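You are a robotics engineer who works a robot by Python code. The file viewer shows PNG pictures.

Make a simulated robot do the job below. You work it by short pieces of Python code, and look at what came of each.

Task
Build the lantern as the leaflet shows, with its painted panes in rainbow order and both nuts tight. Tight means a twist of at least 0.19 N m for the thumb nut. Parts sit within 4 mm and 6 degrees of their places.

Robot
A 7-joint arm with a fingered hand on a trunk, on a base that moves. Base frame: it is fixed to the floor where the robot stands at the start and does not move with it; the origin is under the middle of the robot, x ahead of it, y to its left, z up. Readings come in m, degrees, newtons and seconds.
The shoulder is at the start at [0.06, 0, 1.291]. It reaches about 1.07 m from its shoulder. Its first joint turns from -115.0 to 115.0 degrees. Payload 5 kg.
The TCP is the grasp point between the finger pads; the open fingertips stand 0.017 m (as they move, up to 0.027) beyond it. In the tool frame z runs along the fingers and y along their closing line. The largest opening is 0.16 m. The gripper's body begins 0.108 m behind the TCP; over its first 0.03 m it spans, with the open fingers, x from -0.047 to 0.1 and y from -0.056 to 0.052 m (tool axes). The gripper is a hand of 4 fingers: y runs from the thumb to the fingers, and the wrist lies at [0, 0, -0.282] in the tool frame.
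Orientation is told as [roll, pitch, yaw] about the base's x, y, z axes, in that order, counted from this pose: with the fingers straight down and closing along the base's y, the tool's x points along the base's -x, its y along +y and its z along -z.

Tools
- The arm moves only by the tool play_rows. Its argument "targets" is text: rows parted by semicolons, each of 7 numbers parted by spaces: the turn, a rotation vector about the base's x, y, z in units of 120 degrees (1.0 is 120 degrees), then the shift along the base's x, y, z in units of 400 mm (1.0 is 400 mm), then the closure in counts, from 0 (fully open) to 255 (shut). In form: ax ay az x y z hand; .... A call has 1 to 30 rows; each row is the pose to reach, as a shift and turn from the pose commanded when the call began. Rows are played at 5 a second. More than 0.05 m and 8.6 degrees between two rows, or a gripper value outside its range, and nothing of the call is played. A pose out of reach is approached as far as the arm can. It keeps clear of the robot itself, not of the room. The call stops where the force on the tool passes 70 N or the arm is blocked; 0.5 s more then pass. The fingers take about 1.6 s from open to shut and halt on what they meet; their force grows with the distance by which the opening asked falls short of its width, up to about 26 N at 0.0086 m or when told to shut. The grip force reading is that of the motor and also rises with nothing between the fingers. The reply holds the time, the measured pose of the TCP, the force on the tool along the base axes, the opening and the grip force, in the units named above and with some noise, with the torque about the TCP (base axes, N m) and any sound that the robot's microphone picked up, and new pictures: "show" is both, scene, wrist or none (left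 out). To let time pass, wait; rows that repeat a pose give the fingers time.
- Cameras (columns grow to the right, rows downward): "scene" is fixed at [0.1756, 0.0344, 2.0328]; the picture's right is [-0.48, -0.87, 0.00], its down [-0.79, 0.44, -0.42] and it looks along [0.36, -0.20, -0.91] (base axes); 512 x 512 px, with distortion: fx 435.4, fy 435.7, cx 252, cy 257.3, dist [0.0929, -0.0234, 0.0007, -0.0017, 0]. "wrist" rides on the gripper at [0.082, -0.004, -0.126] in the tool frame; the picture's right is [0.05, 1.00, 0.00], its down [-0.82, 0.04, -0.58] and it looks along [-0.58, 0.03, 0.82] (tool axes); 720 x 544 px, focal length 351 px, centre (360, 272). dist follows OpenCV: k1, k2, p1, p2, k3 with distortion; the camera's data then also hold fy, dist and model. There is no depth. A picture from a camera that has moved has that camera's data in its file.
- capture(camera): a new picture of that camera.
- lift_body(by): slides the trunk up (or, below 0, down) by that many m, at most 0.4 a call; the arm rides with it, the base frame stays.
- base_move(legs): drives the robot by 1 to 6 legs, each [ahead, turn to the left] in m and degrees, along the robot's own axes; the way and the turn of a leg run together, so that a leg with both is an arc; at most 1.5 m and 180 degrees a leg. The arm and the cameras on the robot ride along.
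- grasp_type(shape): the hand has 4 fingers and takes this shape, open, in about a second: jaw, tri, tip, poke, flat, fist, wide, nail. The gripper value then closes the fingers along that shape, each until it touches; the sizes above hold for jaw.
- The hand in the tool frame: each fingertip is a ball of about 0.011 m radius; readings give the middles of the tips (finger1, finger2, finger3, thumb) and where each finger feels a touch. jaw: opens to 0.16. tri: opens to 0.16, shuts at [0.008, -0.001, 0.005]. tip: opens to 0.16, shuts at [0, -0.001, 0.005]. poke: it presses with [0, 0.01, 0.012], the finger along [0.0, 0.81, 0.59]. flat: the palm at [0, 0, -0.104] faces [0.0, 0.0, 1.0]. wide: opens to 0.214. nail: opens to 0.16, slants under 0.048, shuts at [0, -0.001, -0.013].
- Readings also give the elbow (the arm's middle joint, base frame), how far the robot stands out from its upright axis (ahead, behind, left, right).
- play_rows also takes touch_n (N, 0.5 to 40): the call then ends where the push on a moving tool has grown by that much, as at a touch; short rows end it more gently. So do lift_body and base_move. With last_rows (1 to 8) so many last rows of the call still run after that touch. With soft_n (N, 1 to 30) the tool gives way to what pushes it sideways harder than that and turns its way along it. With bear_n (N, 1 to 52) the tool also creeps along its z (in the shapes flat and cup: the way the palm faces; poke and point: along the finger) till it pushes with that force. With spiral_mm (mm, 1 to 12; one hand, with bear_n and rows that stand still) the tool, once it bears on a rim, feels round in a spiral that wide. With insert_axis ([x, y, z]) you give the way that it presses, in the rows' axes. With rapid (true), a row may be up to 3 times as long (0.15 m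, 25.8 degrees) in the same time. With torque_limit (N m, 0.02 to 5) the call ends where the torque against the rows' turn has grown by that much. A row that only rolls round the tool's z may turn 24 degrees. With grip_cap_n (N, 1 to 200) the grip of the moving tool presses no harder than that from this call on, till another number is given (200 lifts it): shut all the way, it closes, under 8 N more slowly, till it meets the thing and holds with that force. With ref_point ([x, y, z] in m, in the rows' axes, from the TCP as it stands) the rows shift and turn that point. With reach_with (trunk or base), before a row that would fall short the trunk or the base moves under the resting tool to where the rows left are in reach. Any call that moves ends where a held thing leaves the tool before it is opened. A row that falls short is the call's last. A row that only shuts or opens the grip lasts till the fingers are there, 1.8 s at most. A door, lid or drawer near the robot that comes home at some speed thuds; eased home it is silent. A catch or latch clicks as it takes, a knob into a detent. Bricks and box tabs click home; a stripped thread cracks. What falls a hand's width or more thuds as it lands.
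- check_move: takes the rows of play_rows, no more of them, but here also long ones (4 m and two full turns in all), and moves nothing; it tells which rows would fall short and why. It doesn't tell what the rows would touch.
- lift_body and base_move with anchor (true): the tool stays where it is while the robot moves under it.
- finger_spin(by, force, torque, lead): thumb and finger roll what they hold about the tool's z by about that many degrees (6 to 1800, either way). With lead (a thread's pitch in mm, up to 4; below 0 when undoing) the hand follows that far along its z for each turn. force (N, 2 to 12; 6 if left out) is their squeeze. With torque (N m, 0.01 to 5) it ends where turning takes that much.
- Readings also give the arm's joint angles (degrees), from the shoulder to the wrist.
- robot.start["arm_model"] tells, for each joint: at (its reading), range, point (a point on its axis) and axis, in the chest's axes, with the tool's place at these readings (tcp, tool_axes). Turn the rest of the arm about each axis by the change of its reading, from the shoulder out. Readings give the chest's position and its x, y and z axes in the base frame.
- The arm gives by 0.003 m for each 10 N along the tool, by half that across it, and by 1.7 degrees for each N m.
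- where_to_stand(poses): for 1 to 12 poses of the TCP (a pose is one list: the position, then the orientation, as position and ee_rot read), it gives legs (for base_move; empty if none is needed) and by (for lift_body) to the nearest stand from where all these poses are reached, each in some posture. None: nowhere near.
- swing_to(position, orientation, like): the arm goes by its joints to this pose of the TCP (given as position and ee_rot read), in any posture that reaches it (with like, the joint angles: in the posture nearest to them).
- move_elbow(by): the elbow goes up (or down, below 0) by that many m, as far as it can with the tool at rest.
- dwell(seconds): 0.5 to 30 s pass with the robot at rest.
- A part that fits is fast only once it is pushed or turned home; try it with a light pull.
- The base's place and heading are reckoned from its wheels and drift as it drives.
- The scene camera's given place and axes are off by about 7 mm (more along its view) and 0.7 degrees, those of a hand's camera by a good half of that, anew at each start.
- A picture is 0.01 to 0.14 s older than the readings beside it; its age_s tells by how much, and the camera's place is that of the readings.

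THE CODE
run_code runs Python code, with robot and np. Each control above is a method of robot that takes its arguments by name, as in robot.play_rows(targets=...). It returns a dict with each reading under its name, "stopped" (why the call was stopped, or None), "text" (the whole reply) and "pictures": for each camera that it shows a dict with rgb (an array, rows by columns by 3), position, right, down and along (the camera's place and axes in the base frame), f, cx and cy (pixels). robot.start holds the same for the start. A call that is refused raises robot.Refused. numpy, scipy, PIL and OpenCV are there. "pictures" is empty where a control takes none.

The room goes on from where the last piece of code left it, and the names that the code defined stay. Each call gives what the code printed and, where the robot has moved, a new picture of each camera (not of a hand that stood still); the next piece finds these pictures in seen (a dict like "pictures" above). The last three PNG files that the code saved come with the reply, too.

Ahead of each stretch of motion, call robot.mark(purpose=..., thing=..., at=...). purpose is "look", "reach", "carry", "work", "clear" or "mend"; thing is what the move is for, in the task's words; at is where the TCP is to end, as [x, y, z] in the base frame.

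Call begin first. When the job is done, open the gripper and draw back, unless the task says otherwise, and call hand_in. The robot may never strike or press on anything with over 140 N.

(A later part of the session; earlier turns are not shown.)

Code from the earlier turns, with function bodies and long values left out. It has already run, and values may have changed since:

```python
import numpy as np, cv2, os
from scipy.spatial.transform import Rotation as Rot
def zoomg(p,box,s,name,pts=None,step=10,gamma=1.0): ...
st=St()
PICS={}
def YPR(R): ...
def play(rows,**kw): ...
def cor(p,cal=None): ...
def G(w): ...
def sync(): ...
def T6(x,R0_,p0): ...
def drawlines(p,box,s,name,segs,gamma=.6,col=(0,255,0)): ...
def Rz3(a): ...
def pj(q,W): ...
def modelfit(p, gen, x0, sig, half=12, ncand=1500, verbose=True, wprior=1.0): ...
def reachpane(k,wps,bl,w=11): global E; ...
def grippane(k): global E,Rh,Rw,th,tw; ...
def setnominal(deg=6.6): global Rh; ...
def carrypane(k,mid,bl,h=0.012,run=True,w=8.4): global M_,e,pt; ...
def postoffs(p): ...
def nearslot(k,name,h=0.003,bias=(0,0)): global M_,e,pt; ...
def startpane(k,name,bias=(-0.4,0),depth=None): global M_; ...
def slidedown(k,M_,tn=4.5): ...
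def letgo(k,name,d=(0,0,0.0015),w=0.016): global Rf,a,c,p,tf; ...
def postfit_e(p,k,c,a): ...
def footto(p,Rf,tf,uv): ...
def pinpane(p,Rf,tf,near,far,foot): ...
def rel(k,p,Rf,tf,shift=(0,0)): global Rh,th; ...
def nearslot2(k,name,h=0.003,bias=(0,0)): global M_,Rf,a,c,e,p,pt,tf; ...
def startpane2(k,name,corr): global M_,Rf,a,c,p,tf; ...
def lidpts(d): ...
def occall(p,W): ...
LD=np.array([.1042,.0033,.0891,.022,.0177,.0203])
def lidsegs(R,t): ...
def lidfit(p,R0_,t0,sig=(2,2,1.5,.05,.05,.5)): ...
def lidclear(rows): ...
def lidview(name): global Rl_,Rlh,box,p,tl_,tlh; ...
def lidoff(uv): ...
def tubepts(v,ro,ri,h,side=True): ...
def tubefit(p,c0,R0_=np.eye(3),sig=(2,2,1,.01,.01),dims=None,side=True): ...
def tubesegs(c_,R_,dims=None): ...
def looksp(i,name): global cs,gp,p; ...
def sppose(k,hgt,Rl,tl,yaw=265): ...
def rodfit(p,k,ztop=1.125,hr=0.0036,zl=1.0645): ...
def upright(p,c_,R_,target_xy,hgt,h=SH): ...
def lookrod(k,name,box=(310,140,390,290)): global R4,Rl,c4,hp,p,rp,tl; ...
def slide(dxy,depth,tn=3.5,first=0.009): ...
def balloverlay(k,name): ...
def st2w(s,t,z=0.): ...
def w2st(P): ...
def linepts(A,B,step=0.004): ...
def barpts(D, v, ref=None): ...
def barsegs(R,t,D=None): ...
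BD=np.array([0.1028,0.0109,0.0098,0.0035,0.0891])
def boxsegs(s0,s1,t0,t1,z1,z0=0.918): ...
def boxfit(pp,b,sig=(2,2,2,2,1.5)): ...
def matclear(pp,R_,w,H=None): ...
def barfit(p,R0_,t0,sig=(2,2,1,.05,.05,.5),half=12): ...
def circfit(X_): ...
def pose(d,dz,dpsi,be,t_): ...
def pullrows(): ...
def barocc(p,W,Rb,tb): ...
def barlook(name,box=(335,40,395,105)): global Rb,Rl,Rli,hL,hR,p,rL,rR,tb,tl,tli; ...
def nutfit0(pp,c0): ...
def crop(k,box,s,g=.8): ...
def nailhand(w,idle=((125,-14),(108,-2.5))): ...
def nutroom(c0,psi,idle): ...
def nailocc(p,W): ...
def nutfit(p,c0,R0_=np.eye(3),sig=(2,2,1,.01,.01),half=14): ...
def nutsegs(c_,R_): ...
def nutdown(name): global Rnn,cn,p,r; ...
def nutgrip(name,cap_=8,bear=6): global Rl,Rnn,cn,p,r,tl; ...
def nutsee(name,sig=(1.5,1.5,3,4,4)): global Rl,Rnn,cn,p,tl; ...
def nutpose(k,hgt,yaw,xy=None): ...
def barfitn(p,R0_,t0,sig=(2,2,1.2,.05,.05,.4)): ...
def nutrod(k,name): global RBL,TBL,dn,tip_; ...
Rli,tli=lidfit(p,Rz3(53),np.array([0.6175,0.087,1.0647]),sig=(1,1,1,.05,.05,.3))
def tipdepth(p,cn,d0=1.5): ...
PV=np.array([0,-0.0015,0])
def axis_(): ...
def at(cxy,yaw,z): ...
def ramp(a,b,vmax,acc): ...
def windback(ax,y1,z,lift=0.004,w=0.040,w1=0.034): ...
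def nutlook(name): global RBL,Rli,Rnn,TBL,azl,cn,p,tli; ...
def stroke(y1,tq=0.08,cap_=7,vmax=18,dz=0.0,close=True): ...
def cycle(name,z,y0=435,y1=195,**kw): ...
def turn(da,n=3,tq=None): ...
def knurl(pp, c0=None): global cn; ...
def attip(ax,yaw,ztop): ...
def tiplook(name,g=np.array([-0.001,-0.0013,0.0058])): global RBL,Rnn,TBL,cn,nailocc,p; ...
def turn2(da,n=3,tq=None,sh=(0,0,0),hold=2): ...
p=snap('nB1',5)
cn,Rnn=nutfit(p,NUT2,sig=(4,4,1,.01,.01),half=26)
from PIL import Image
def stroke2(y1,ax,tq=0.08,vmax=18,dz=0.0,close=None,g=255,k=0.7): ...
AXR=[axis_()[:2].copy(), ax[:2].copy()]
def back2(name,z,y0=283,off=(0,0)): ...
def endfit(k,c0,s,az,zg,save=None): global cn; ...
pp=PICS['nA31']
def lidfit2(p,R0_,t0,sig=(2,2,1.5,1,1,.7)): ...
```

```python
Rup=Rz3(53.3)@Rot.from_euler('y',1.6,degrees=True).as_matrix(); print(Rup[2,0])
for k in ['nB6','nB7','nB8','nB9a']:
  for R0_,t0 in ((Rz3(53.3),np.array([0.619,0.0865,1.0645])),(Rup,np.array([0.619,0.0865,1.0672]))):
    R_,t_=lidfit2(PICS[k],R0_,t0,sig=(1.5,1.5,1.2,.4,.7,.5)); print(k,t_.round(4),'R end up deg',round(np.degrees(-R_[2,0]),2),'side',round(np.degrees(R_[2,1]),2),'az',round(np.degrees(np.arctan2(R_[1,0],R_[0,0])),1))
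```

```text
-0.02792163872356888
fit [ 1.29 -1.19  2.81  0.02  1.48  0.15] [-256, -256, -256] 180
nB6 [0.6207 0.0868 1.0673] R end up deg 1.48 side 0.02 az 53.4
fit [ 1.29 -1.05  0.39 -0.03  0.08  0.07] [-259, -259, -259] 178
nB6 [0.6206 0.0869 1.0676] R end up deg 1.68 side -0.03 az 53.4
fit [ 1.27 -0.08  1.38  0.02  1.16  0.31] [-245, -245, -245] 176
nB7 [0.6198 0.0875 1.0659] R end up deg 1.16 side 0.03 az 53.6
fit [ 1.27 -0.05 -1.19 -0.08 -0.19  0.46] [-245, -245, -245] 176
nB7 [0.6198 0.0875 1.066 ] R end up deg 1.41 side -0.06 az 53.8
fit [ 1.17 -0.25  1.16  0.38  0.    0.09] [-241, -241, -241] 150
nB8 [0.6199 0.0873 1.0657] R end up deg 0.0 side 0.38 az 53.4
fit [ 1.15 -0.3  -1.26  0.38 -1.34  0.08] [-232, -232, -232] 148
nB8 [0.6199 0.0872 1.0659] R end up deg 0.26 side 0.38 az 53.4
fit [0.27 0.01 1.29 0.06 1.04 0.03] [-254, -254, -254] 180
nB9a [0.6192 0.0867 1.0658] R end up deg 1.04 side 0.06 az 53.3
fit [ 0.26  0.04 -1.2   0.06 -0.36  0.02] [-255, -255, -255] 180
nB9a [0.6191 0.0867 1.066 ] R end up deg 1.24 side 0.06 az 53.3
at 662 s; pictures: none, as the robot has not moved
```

```python
def recentre(zt=-8.7,w=0.031,thr=0.9):
    t_=p['Rt'].T@(cn-p['tcp'])*1e3; d=t_-np.array([-1.25,-1.5,zt]); print('shift in tool',d.round(1))
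    tgt=st.p+(st.R@d*1e-3 if np.linalg.norm(d)>thr else 0)
    rows=([(tgt,st.R.copy(),G(w))] if np.linalg.norm(d)>1.8 else [])+[(tgt,st.R.copy(),255)]
    r=play(rows,grip_cap_n=8); sync(); print('closed t',r['time'],r['force'],r['torque'],r['finger_force'],r.get('touch'),r['fingertips']); return r
r=recentre(); nutlook('nB9c')
```

```text
shift in tool [-2.2  1.1 -1.8]
closed t 663.6 [-0.2, -0.5, -0.8] [-0.04, -0.01, 0.03] 4.1 [None, [-0.0008, 0.0112, -0.0119], None, [0.0019, -0.0143, -0.0135]] [[0.0307, 0.1134, -0.006], [0.0001, 0.0206, -0.0119], [-0.0298, 0.1132, -0.0059], [0.0005, -0.0252, -0.0143]]
fit [ 0.46  0.48  0.83 -0.03  0.03] [-259, -259, -259] 114
nut [0.5662 0.0147 1.1357] in tool [-0.3 -1.8 -8.5]
at 664 s; pictures: scene, wrist, b.png, a.png
```

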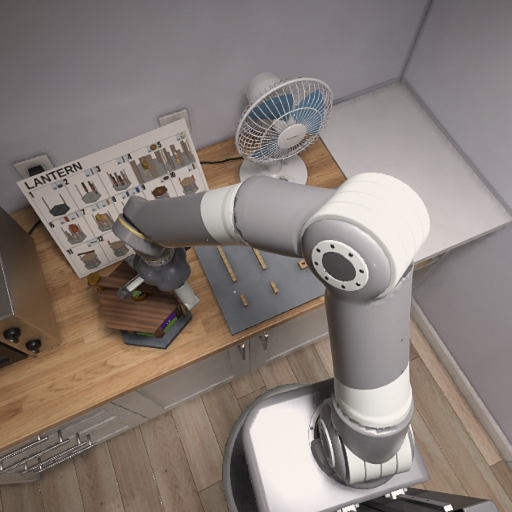

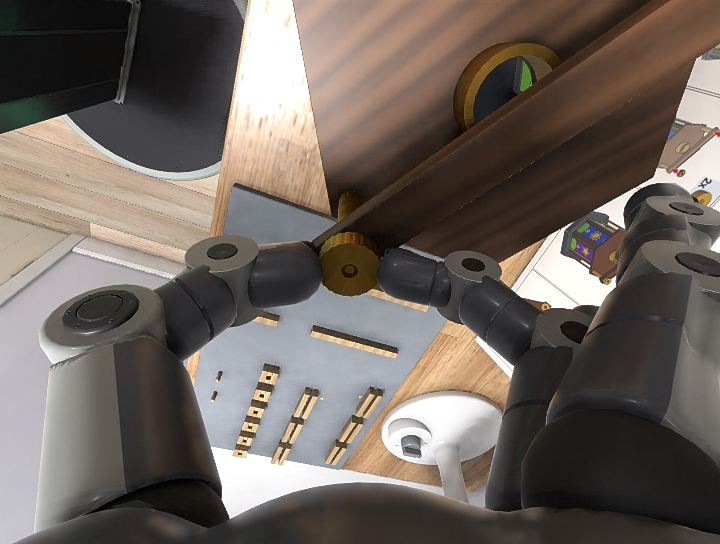

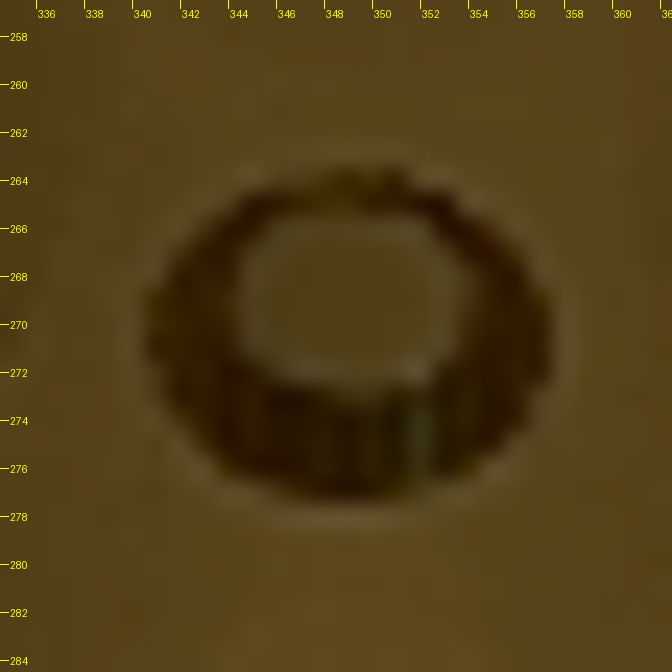

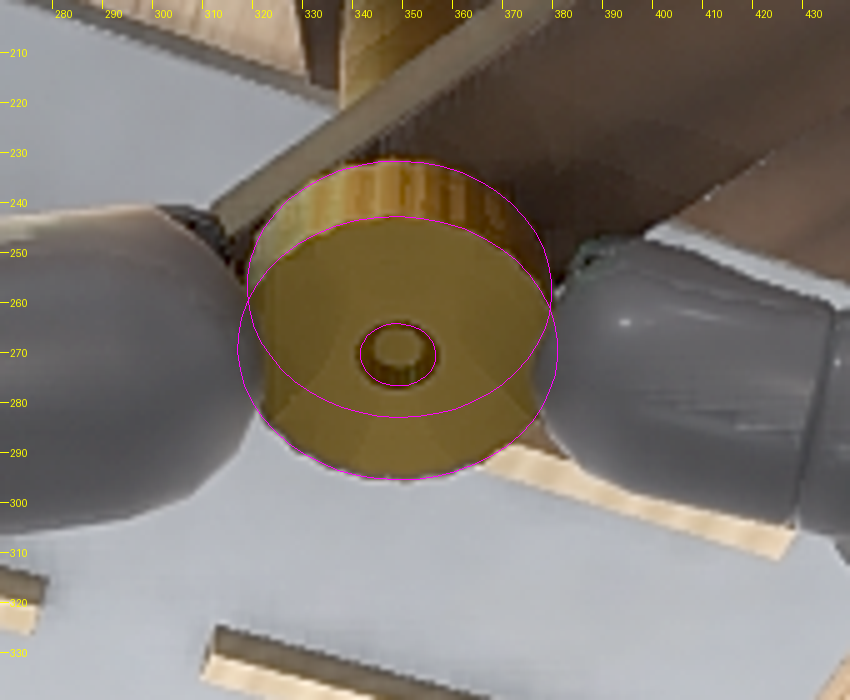

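```python
AXR.append(axis_()[:2].copy()); a=np.mean(AXR[-4:],axis=0); print(a, st.p+st.R@PV)
r=stroke2(113,a,vmax=17,dz=-0.0005,tq=0.12)
nutlook('nB9b'); AXR.append(axis_()[:2].copy()); print('pinch',p['tcp']+p['Rt']@PV,'axis',AXR[-1])
```

```text
[0.566 0.016] [0.5664 0.0151 1.1271]
turned 170.5 t 666.7 F [0.1, 0.2, 1.4] T [-0.02, -0.04, 0.05] 5.0 [None, [-0.0004, 0.0112, -0.0117], None, [0.0025, -0.0151, -0.0128]] [[0.0302, 0.0951, 0.0038], [0.0007, 0.0191, -0.0116], [-0.0299, 0.0955, 0.0037], [0.0005, -0.0252, -0.0143]] [-22.9, 16.9, 11.3, 117.7, -18.7, 52.9, 166.7] None None
fit [-1.45  1.98 -0.23  0.01  0.07] [-271, -271, -271] 109
nut [0.5647 0.0167 1.1354] in tool [-0.5 -1.9 -9.1]
pinch [0.5646 0.0161 1.1263] axis [0.5652 0.0156]
at 667 s; pictures: scene, wrist, b.png, a.png
```

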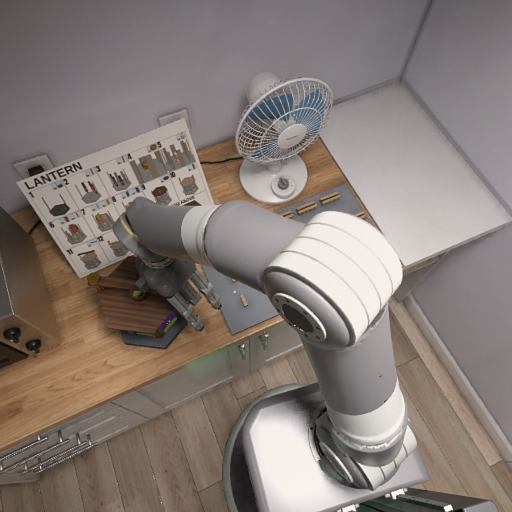

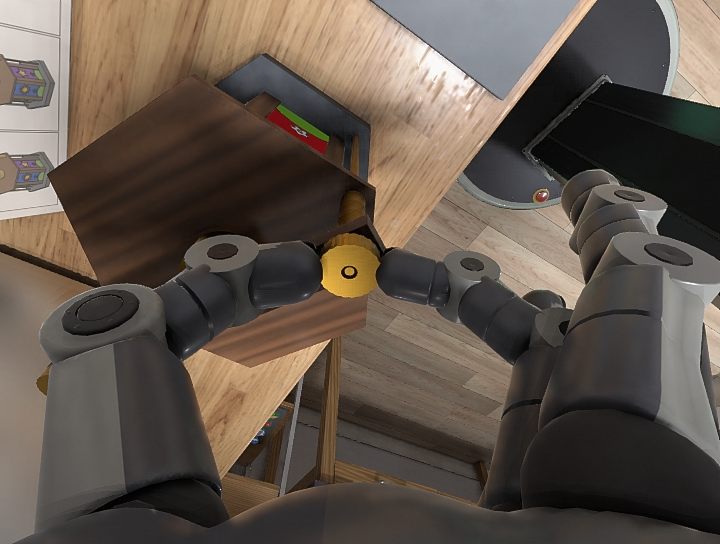

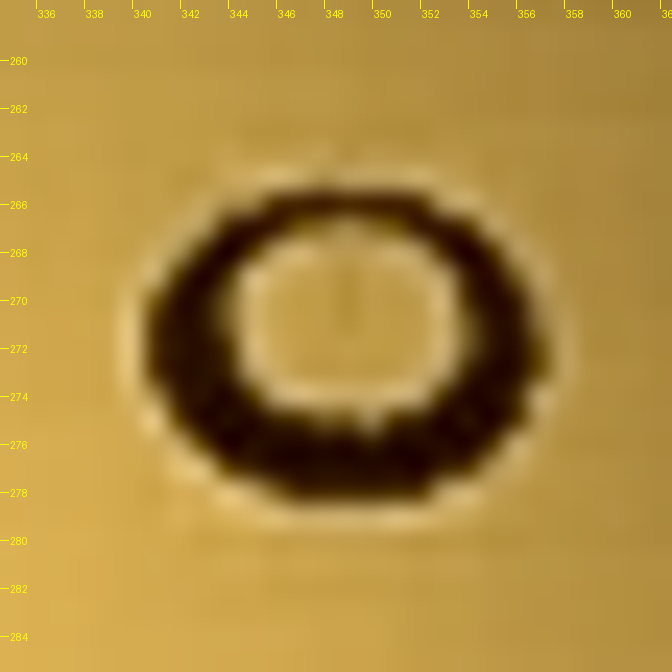

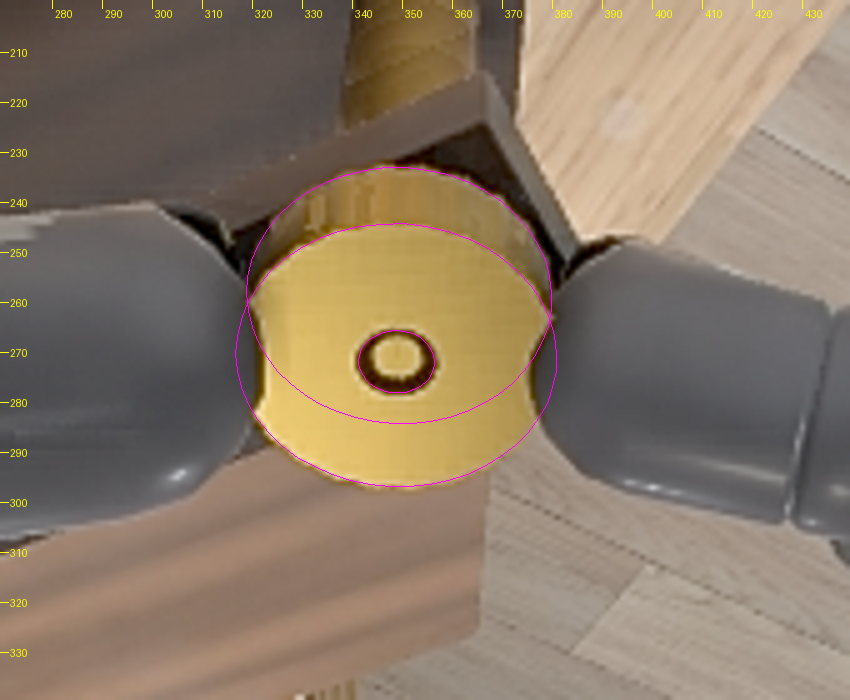

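```python
OFFB=np.array([1.3,-0.6,1.2])
def back3(name,y0=283,zt=-8.7):
    global OFFB
    a=np.mean(AXR[-4:],axis=0); z=cn[2]+zt*1e-3
    r=play([(st.p,st.R,G(0.034))]); r=windback(a+OFFB[:2]*1e-3,y0,z+OFFB[2]*1e-3,lift=0.003,w=0.038,w1=0.033); nutlook(name); AXR.append(axis_()[:2].copy())
    t_=p['Rt'].T@(cn-p['tcp'])*1e3; d=p['Rt']@(t_-np.array([-1.25,-1.5,zt])); OFFB=OFFB+0.6*d; print('miss',d.round(1),'OFFB',OFFB.round(1)); return t_
def cyc(name,y1=113,tq=0.12,**kw):
    t_=back3(name+'a')
    if np.linalg.norm(t_-[-1.25,-1.5,-8.7])>4.5: print('OFF'); return None
    r=recentre(thr=1.1)
    r=stroke2(y1,np.mean(AXR[-4:],axis=0),vmax=17,dz=-0.0005,tq=tq,**kw); nutlook(name+'b'); AXR.append(axis_()[:2].copy()); return r
r=cyc('nB10')
```

```text
back 670.8 [-0.3, -0.2, -0.6] [0.0, 0.02, -0.01] None [3.1, 21.7, 41.4, 116.6, -34.3, 56.1, 8.2] None
fit [ 1.4  -3.16 -1.12  0.04 -0.04] [-271, -271, -271] 126
nut [0.5661 0.0136 1.1343] in tool [-0.4 -3.9 -6.6]
miss [-2.5  0.3 -2.2] OFFB [-0.2 -0.4 -0.1]
shift in tool [ 0.8 -2.4  2.1]
closed t 672.3 [-0.8, -0.7, 0.7] [0.0, 0.02, -0.02] 8.6 [None, [0.0014, 0.0125, -0.012], None, [-0.0019, -0.0144, -0.0137]] [[0.0303, 0.1224, -0.0121], [0.0004, 0.0184, -0.0125], [-0.0288, 0.1233, -0.0138], [0.0003, -0.0235, -0.0132]]
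turned 169.6 t 675.4 F [0.2, 1.5, 1.1] T [-0.04, 0.0, 0.06] 7.9 [None, [0.0002, 0.0102, -0.0125], None, [0.0004, -0.0143, -0.0141]] [[0.0298, 0.0956, 0.0049], [-0.0003, 0.016, -0.0118], [-0.0307, 0.0948, 0.0042], [0.0007, -0.0232, -0.0137]] [-23.4, 17.3, 10.7, 117.4, -18.7, 53.4, 166.4] None None
fit [-1.56  3.5   0.56  0.03 -0.02] [-214, -214, -214] 101
nut [0.5646 0.0171 1.1349] in tool [-1.3 -2.  -9.7]
at 675 s; pictures: scene, wrist, b.png, a.png
```

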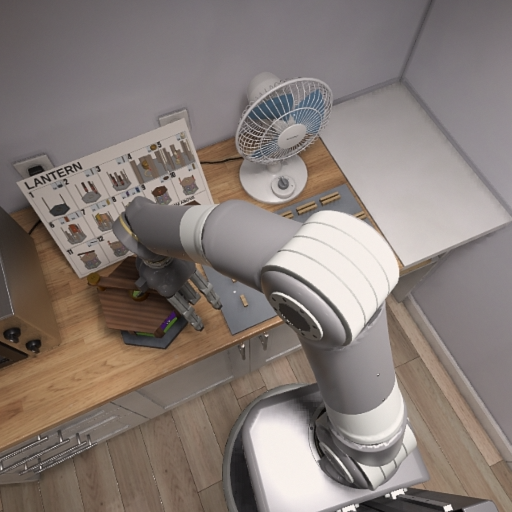

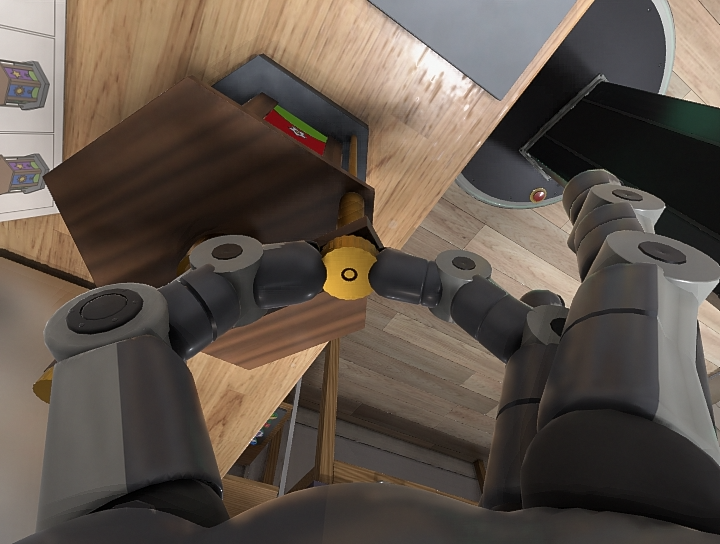

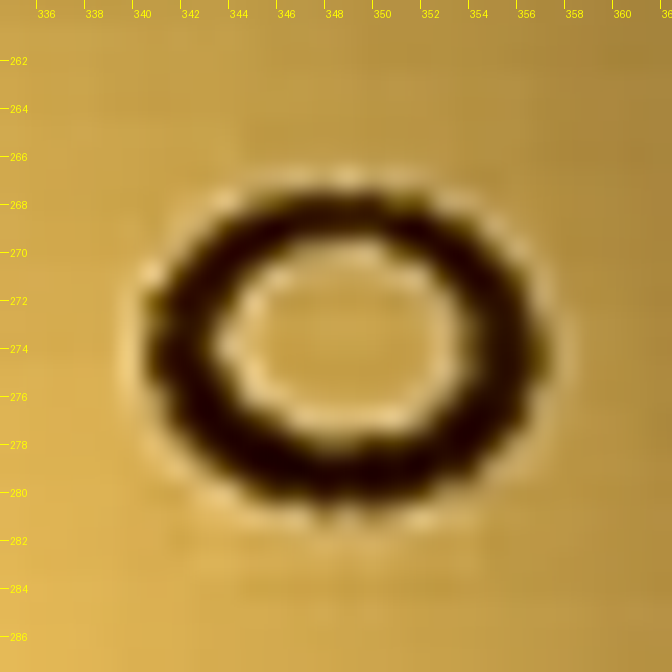

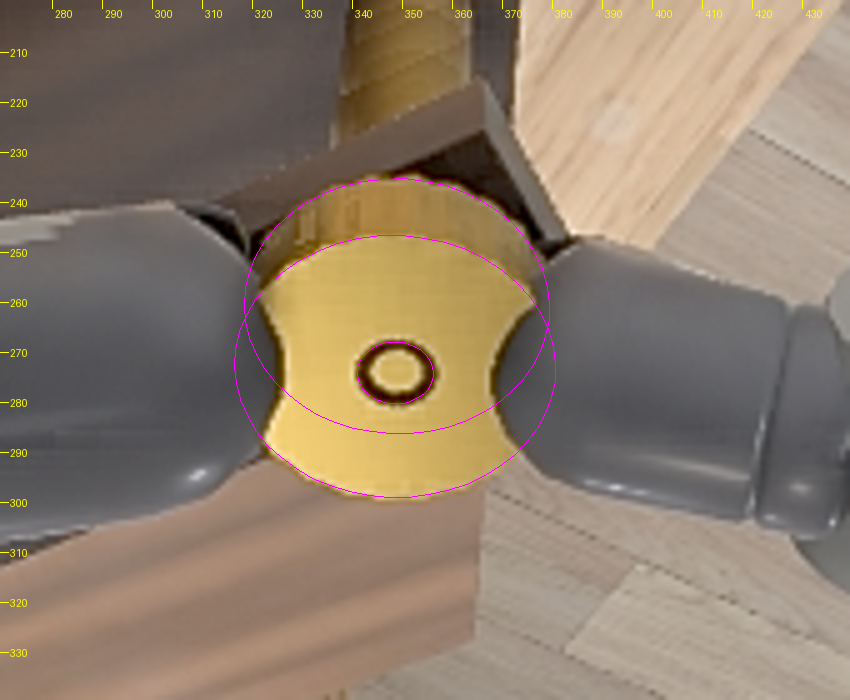

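```python
OFFB=np.array([0.0,-0.4,0.0])
r=cyc('nB11')
if r and not r['stopped'] and abs(r['torque'][2])<0.11 and np.hypot(*r['force'][:2])<5:
    OFFB*=0.6; r=cyc('nB12')
```

```text
back 679.8 [0.0, -0.4, -0.1] [0.01, -0.01, 0.0] None [3.3, 21.8, 41.5, 117.1, -34.5, 55.7, 8.2] None
fit [ 1.41 -1.89 -0.78  0.03 -0.02] [-311, -311, -311] 132
nut [0.566  0.0152 1.1341] in tool [ 1.8 -1.6 -9.3]
miss [-0.8  3.   0.6] OFFB [-0.5  1.4  0.3]
shift in tool [ 3.1 -0.1 -0.6]
closed t 681.3 [-0.5, -0.5, 1.0] [0.02, -0.01, 0.02] 4.1 [None, [-0.0022, 0.0122, -0.0122], None, [0.0014, -0.013, -0.0121]] [[0.0306, 0.1138, -0.0069], [-0.0005, 0.0192, -0.0125], [-0.0292, 0.112, -0.0037], [0.0001, -0.0248, -0.0143]]
turned 169.7 t 684.4 F [-2.8, 0.4, 1.2] T [0.01, -0.06, 0.06] 8.0 [None, [-0.0009, 0.0107, -0.0122], None, [0.0009, -0.0128, -0.0124]] [[0.0301, 0.094, 0.0041], [0.0005, 0.0184, -0.0114], [-0.03, 0.1047, 0.0008], [-0.0001, -0.0233, -0.0137]] [-24.6, 16.9, 9.2, 117.6, -17.6, 52.8, 165.3] None None
fit [-0.94  2.68  0.54  0.05  0.03] [-246, -246, -246] 106
nut [0.565  0.0179 1.1346] in tool [-1.6 -1.2 -7.7]
back 688.6 [-0.8, 0.2, -0.2] [0.02, -0.03, -0.02] None [3.3, 21.8, 41.8, 117.1, -34.3, 55.5, 8.6] None
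fit [ 1.4  -3.69 -1.01 -0.   -0.03] [-274, -274, -274] 132
nut [0.5665 0.0142 1.1336] in tool [-1.7 -1.8 -7.9]
miss [-0.2 -0.5 -0.8] OFFB [-0.4  0.5 -0.3]
shift in tool [-0.5 -0.3  0.8]
closed t 689.9 [0.1, 0.1, 0.0] [0.01, 0.05, 0.02] 8.3 [None, [-0.0021, 0.0107, -0.0117], None, [0.0009, -0.014, -0.0137]] [[0.0303, 0.1143, -0.0063], [-0.0005, 0.0192, -0.0113], [-0.0304, 0.1149, -0.0072], [-0.0004, -0.0253, -0.0152]]
turned 169.7 t 692.8 F [1.8, -2.2, 0.4] T [-0.01, 0.02, 0.05] 8.2 [None, [-0.0019, 0.0112, -0.0122], None, [0.0031, -0.015, -0.0129]] [[0.0302, 0.0964, 0.0054], [-0.0005, 0.0192, -0.0113], [-0.0302, 0.0956, 0.0044], [-0.0004, -0.0253, -0.0152]] [-23.8, 17.1, 10.1, 117.5, -18.0, 53.2, 165.8] None None
fit [-1.48  3.81 -0.9   0.03  0.03] [-253, -253, -253] 112
nut [0.565  0.018  1.1327] in tool [-1.2 -1.8 -8.6]
at 693 s; pictures: scene, wrist, b.png, a.png
```

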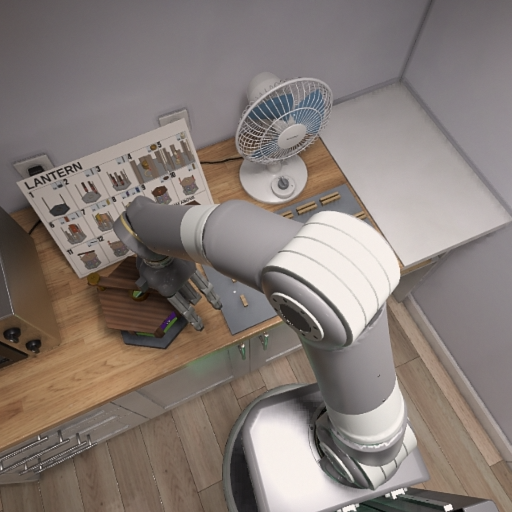

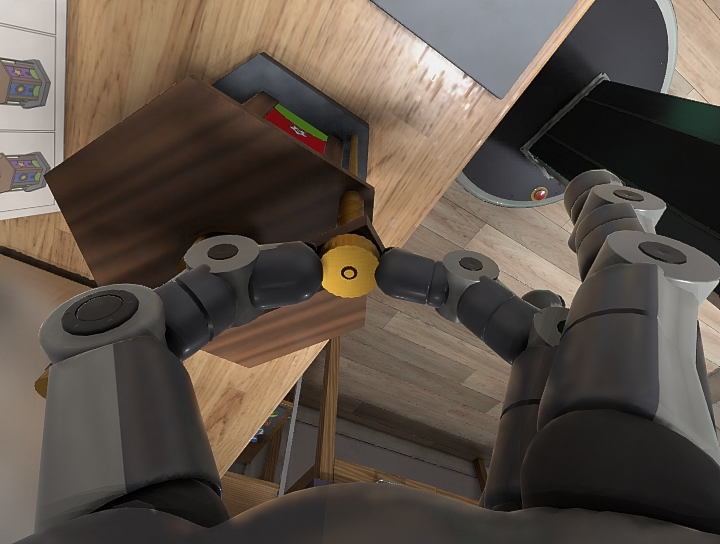

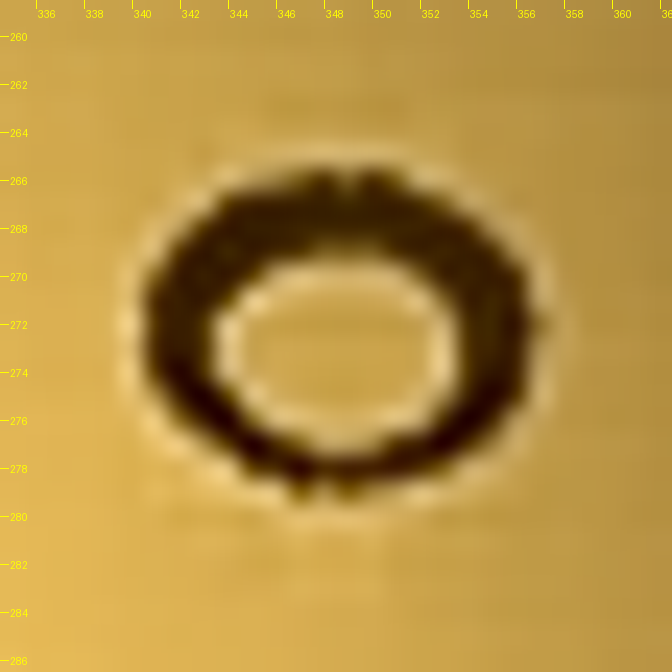

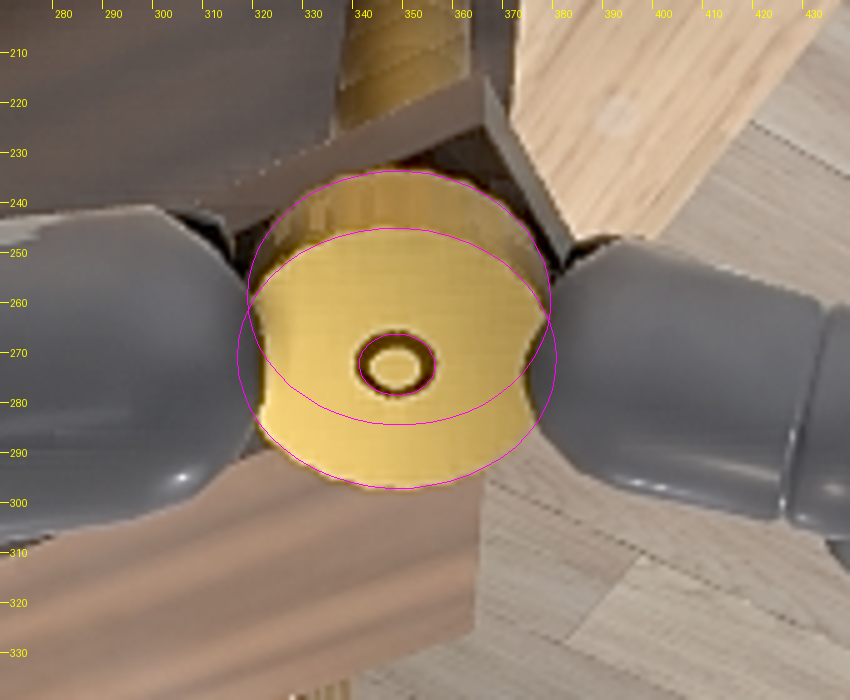

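```python
OFFB=np.array([-0.2,0.3,-0.1])
r=cyc('nB13')
if r and not r['stopped'] and abs(r['torque'][2])<0.11 and np.hypot(*r['force'][:2])<5:
    OFFB*=0.5; r=cyc('nB14')
```

```text
back 697.0 [0.5, -1.3, 0.5] [0.01, 0.02, -0.03] None [2.9, 21.8, 41.2, 117.1, -33.6, 55.3, 8.1] None
fit [ 0.65 -2.93  0.17 -0.04  0.02] [-281, -281, -281] 133
nut [0.5656 0.015  1.1329] in tool [-2.6 -1.3 -8.1]
miss [ 0.5 -1.3 -0.6] OFFB [ 0.1 -0.5 -0.5]
shift in tool [-1.4  0.2  0.6]
closed t 697.7 [-1.1, 0.4, 0.4] [0.0, -0.01, -0.01] 1.5 [None, [0.0018, 0.0111, -0.0111], None, [0.0001, -0.0149, -0.0138]] [[0.0301, 0.1223, -0.013], [-0.0004, 0.0213, -0.0107], [-0.0298, 0.1248, -0.0153], [0.0007, -0.0268, -0.0139]]
turned 169.2 t 700.8 F [-1.0, -0.3, 0.7] T [-0.01, 0.0, 0.06] 5.7 [None, [0.0002, 0.0107, -0.0118], None, [0.0005, -0.0147, -0.0131]] [[0.0291, 0.0997, 0.0031], [0.0002, 0.0186, -0.0128], [-0.0301, 0.0946, 0.0041], [-0.0009, -0.0235, -0.0141]] [-24.3, 17.0, 9.4, 117.8, -17.4, 52.4, 165.1] None None
fit [-1.19  1.39  1.29  0.    0.04] [-252, -252, -252] 106
nut [0.5644 0.0164 1.1342] in tool [-1.4 -2.  -9.4]
back 704.9 [-0.3, 0.7, -0.1] [-0.02, 0.03, 0.02] None [1.7, 21.8, 39.9, 117.0, -33.5, 55.1, 8.5] None
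fit [ 0.93 -1.05 -0.36  0.06  0.03] [-276, -276, -276] 126
nut [0.5654 0.0154 1.1338] in tool [ -0.7  -2.6 -10.2]
miss [-1.3  0.3  1.4] OFFB [-0.7 -0.   0.6]
shift in tool [ 0.6 -1.1 -1.5]
closed t 706.6 [0.9, 0.7, 0.8] [-0.02, -0.03, 0.01] 3.5 [None, [-0.0018, 0.0098, -0.0122], None, [0.0027, -0.0147, -0.0118]] [[0.031, 0.109, -0.0019], [-0.0003, 0.0174, -0.0118], [-0.0297, 0.1107, -0.0028], [0.0003, -0.0249, -0.0143]]
turned 169.6 t 709.6 F [2.3, -1.7, -0.3] T [0.02, -0.01, 0.05] 7.7 [None, [-0.0027, 0.0113, -0.0122], None, [0.0019, -0.0146, -0.0111]] [[0.0302, 0.0949, 0.004], [-0.0003, 0.0174, -0.0118], [-0.0302, 0.095, 0.0038], [0.0003, -0.0249, -0.0143]] [-25.3, 16.9, 8.5, 117.6, -17.5, 53.2, 165.5] None None
fit [ 0.54  1.61 -0.5  -0.06 -0.03] [-270, -269, -269] 107
nut [0.5659 0.017  1.1333] in tool [-0.5 -2.4 -8.7]
at 710 s; pictures: scene, wrist, b.png, a.png
```

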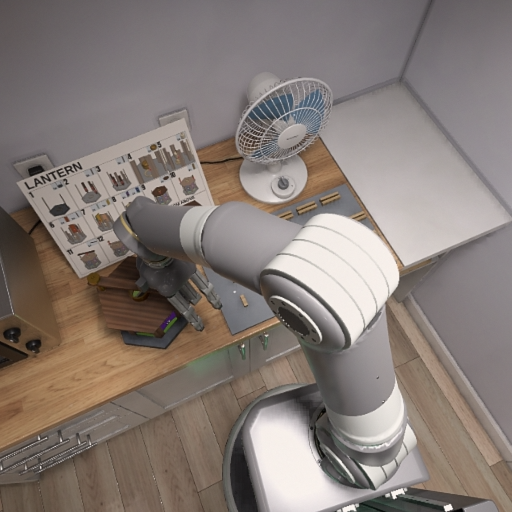

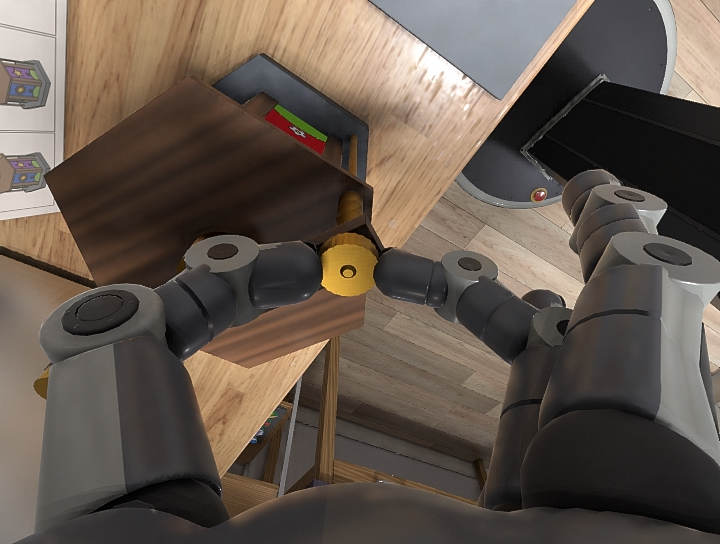

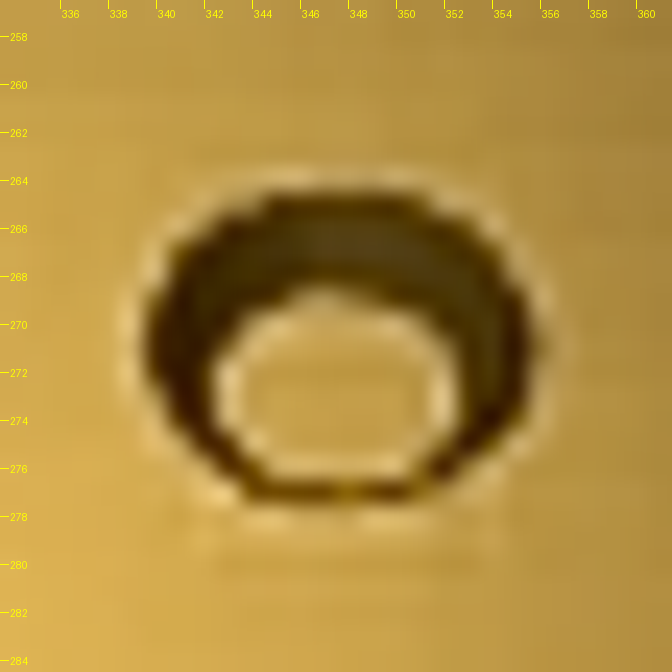

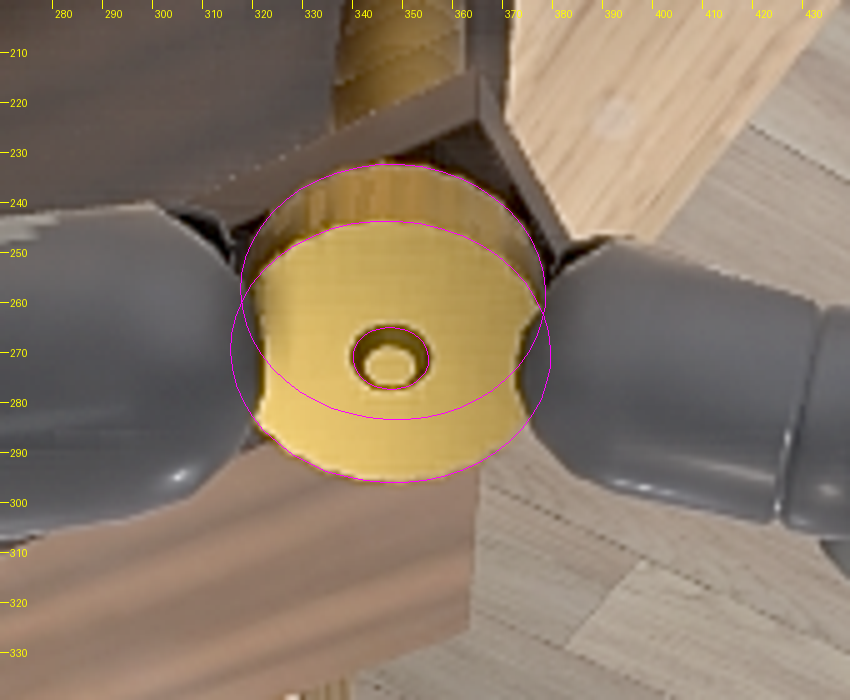

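```python
OFFB=np.array([-0.3,0.0,0.2])
r=cyc('nB15',tq=0.12)
```

```text
back 713.8 [-0.8, -0.9, 0.5] [-0.01, -0.01, -0.02] None [1.7, 21.4, 39.8, 117.2, -33.1, 55.4, 7.6] None
fit [ 0.29 -2.32 -0.85 -0.01  0.05] [-288, -288, -288] 133
nut [0.5662 0.0147 1.1324] in tool [-1.2  0.2 -8.3]
miss [ 1.7  0.5 -0.4] OFFB [ 0.7  0.3 -0. ]
shift in tool [0.1 1.7 0.4]
closed t 714.7 [-0.4, 0.0, 0.5] [0.0, 0.04, -0.01] 7.4 [None, [-0.0012, 0.0109, -0.0108], None, [-0.0005, -0.0148, -0.0128]] [[0.0299, 0.1229, -0.0123], [-0.0001, 0.02, -0.0114], [-0.0289, 0.1245, -0.0148], [-0.0003, -0.0261, -0.0146]]
turned 170.0 t 717.6 F [1.4, -2.0, 1.5] T [0.02, 0.02, 0.09] 8.3 [None, [-0.0014, 0.011, -0.0116], None, [0.0016, -0.0131, -0.011]] [[0.0305, 0.0954, 0.0045], [-0.0002, 0.0191, -0.0116], [-0.0297, 0.0952, 0.0046], [-0.0009, -0.0235, -0.0141]] [-25.7, 16.9, 8.1, 117.6, -17.4, 53.1, 165.3] None None
fit [-1.6   2.93 -0.56 -0.    0.06] [-238, -238, -238] 108
nut [0.5646 0.0176 1.1319] in tool [-0.8 -1.7 -7.4]
at 718 s; pictures: scene, wrist, b.png, a.png
```

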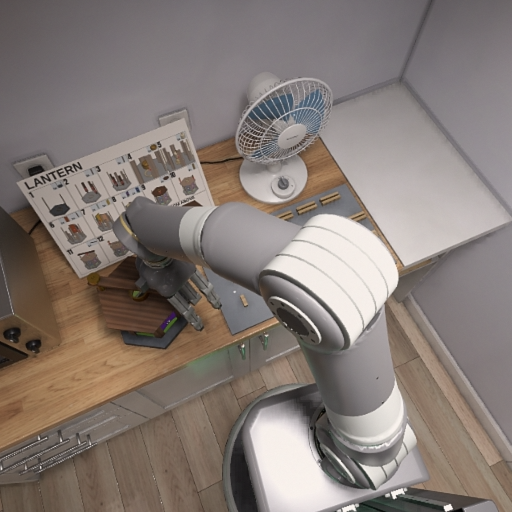

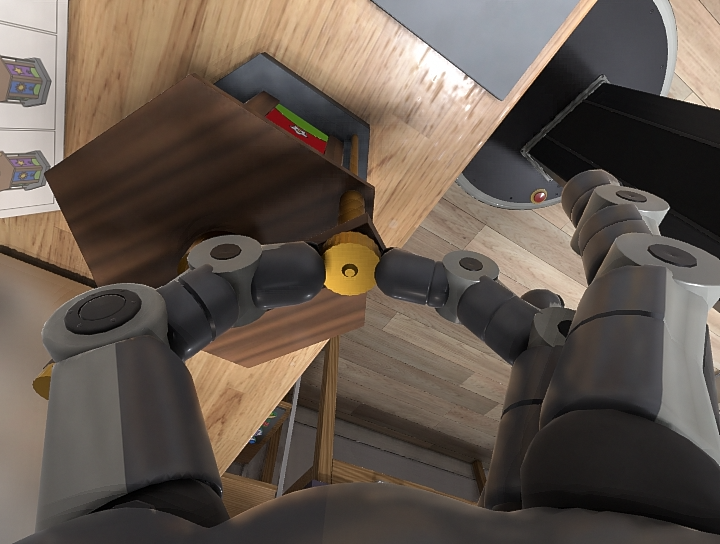

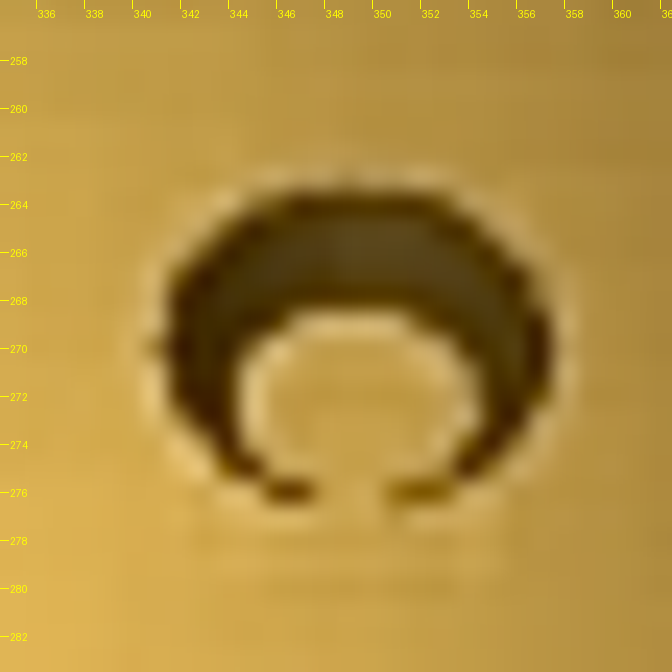

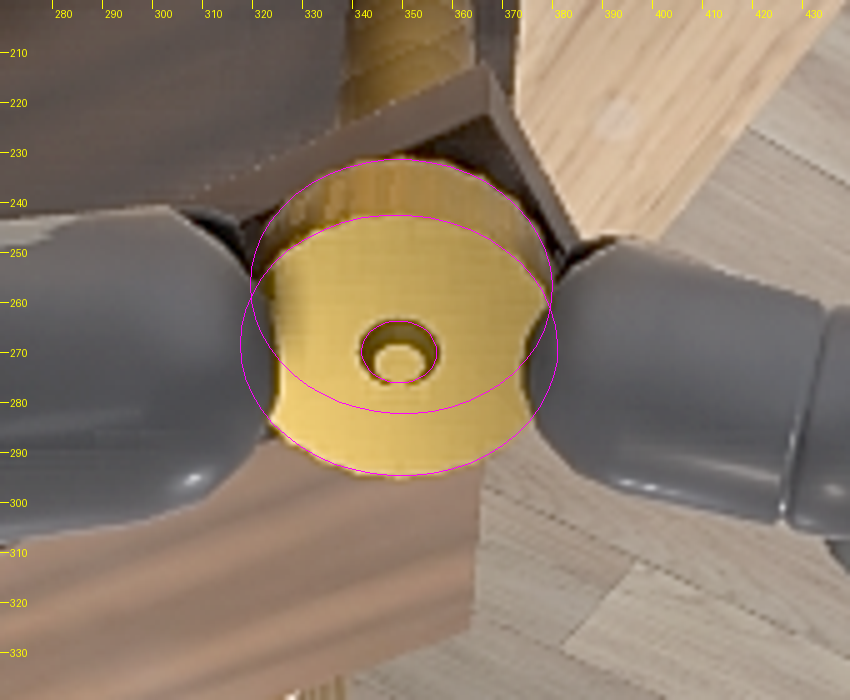

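```python
OFFB=np.array([0.0,0.1,0.1])
r=cyc('nB16',tq=0.12)
```

```text
back 721.8 [-0.1, 0.3, 0.6] [0.0, -0.01, 0.0] None [1.2, 21.6, 39.3, 117.3, -33.0, 54.7, 7.9] None
fit [ 2.15 -4.58 -1.05 -0.   -0.08] [-253, -253, -253] 132
nut [0.5667 0.013  1.1308] in tool [-3.2 -0.8 -8.2]
miss [ 1.1 -1.7 -0.5] OFFB [ 0.7 -0.9 -0.2]
shift in tool [-1.9  0.7  0.5]
closed t 723.1 [-0.7, -7.6, 7.9] [-0.19, -0.11, 0.03] 4.8 None [[0.0298, 0.1184, -0.0096], [0.0005, 0.0184, -0.0118], [-0.0292, 0.1235, -0.0132], [-0.0001, -0.025, -0.0144]]
turned 169.8 t 726.1 F [-3.0, -0.9, -0.2] T [0.03, 0.02, 0.14] 8.1 [None, [-0.001, 0.0112, -0.0113], None, [0.0011, -0.0142, -0.0139]] [[0.0304, 0.0978, 0.0045], [-0.0006, 0.0152, -0.0123], [-0.0298, 0.0944, 0.0053], [0.0004, -0.0212, -0.0133]] [-26.2, 17.4, 7.4, 117.4, -17.0, 52.8, 165.1] None None
fit [-2.05  5.7   0.86 -0.   -0.02] [-163, -163, -163] 100
nut [0.5647 0.0187 1.1317] in tool [-1.6 -0.9 -9.8]
at 726 s; pictures: scene, wrist, b.png, a.png
```

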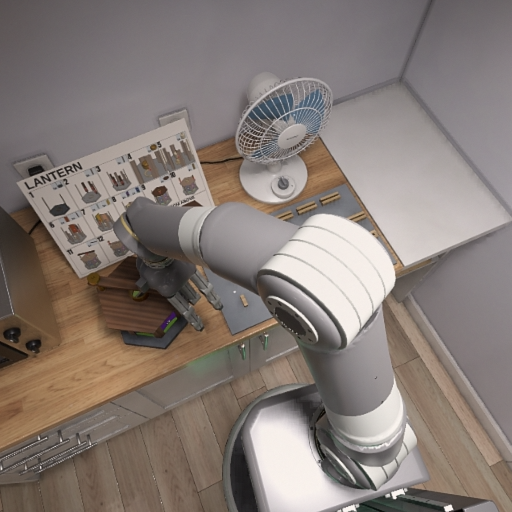

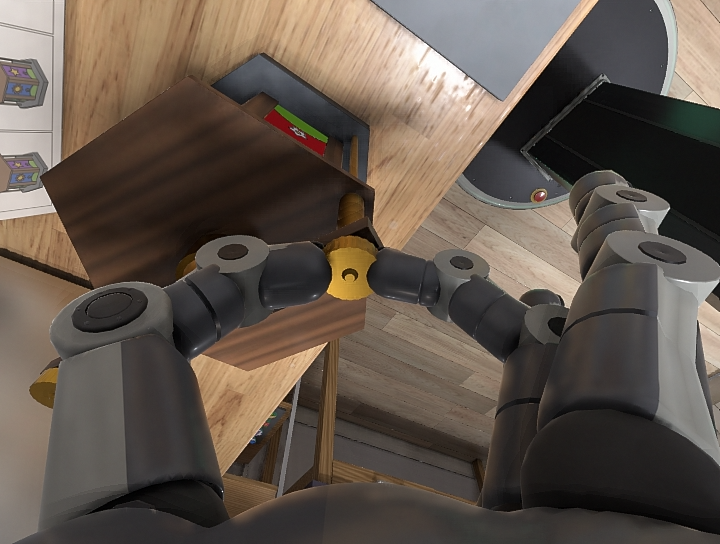

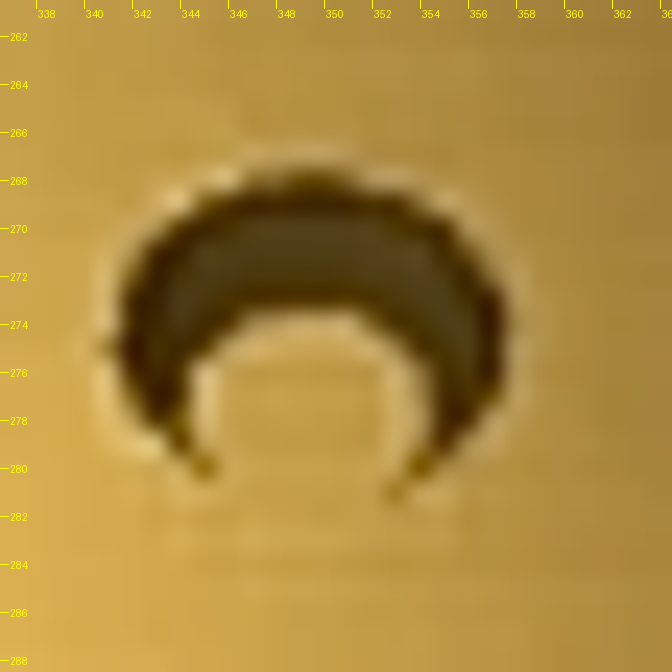

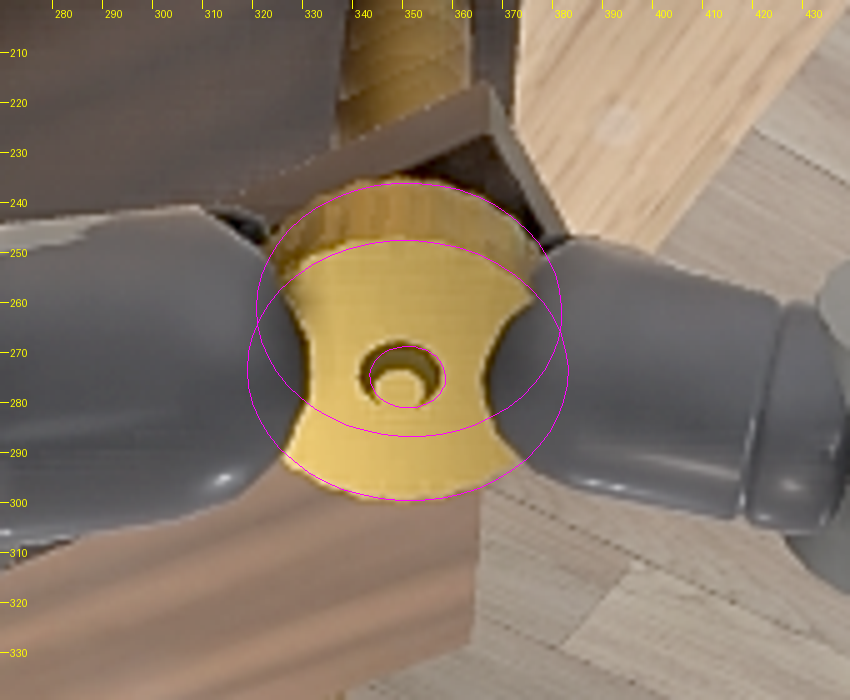

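```python
for k in ['nA16b','nA17a','nA18','nA19','nA20','nA21','nA22','nA23','nA24']:
    print(k,YPR(PICS[k]['Rt']).round(1))
for k in ['nB15a','nB16a','nB15b','nB16b']:
    R_,t_=lidfit2(PICS[k],Rz3(53.3),np.array([0.619,0.0865,1.0645]),sig=(2,2,1.2,.4,.7,.8)); print(k,t_.round(4),'R end up deg',round(np.degrees(-R_[2,0]),2),'side',round(np.degrees(R_[2,1]),2),'az',round(np.degrees(np.arctan2(R_[1,0],R_[0,0])),1))
ims=[]
for k in ['nA16b','nA18','nA19','nA20','nA21','nA22','nA23','nA24','nB16b']:
    ims.append(np.array(Image.fromarray(np.clip(PICS[k]['rgb'],0,255).astype(np.uint8)[230:310,305:395]).resize((360,320),Image.BICUBIC)))
Image.fromarray(np.vstack([np.hstack(ims[:3]),np.hstack(ims[3:6]),np.hstack(ims[6:9])])).save('a.png')
```

```text
nA16b [-165.1    0.    -0.2]
nA17a [75.4 -0.1  0.3]
nA18 [ 7.7 -0.1  0.3]
nA19 [72.3 -0.2 -0.1]
nA20 [-144.6   -0.1   -0.2]
nA21 [-156.6   -0.2   -0.4]
nA22 [-168.6   -0.2   -0. ]
nA23 [-94.1  -0.1  -0.1]
nA24 [-129.4    0.3   -0.1]
fit [ 1.18 -0.16  0.36  0.08  0.31  0.17] [-262, -262, -262] 179
nB15a [0.6198 0.0874 1.0649] R end up deg 0.31 side 0.08 az 53.5
fit [ 1.01 -0.57  0.86  0.09  0.18  0.19] [-262, -262, -262] 181
nB16a [0.6201 0.087  1.0654] R end up deg 0.18 side 0.09 az 53.5
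fit [ 1.59  1.31 -0.28 -0.08  0.58 -0.16] [-249, -249, -249] 159
nB15b [0.6189 0.0886 1.0642] R end up deg 0.58 side -0.08 az 53.1
fit [ 3.14  1.24 -0.33  0.13  0.05 -0.27] [-251, -248, -248] 154
nB16b [0.6199 0.0898 1.0642] R end up deg 0.05 side 0.13 az 53.0
at 726 s; pictures: a.png
```

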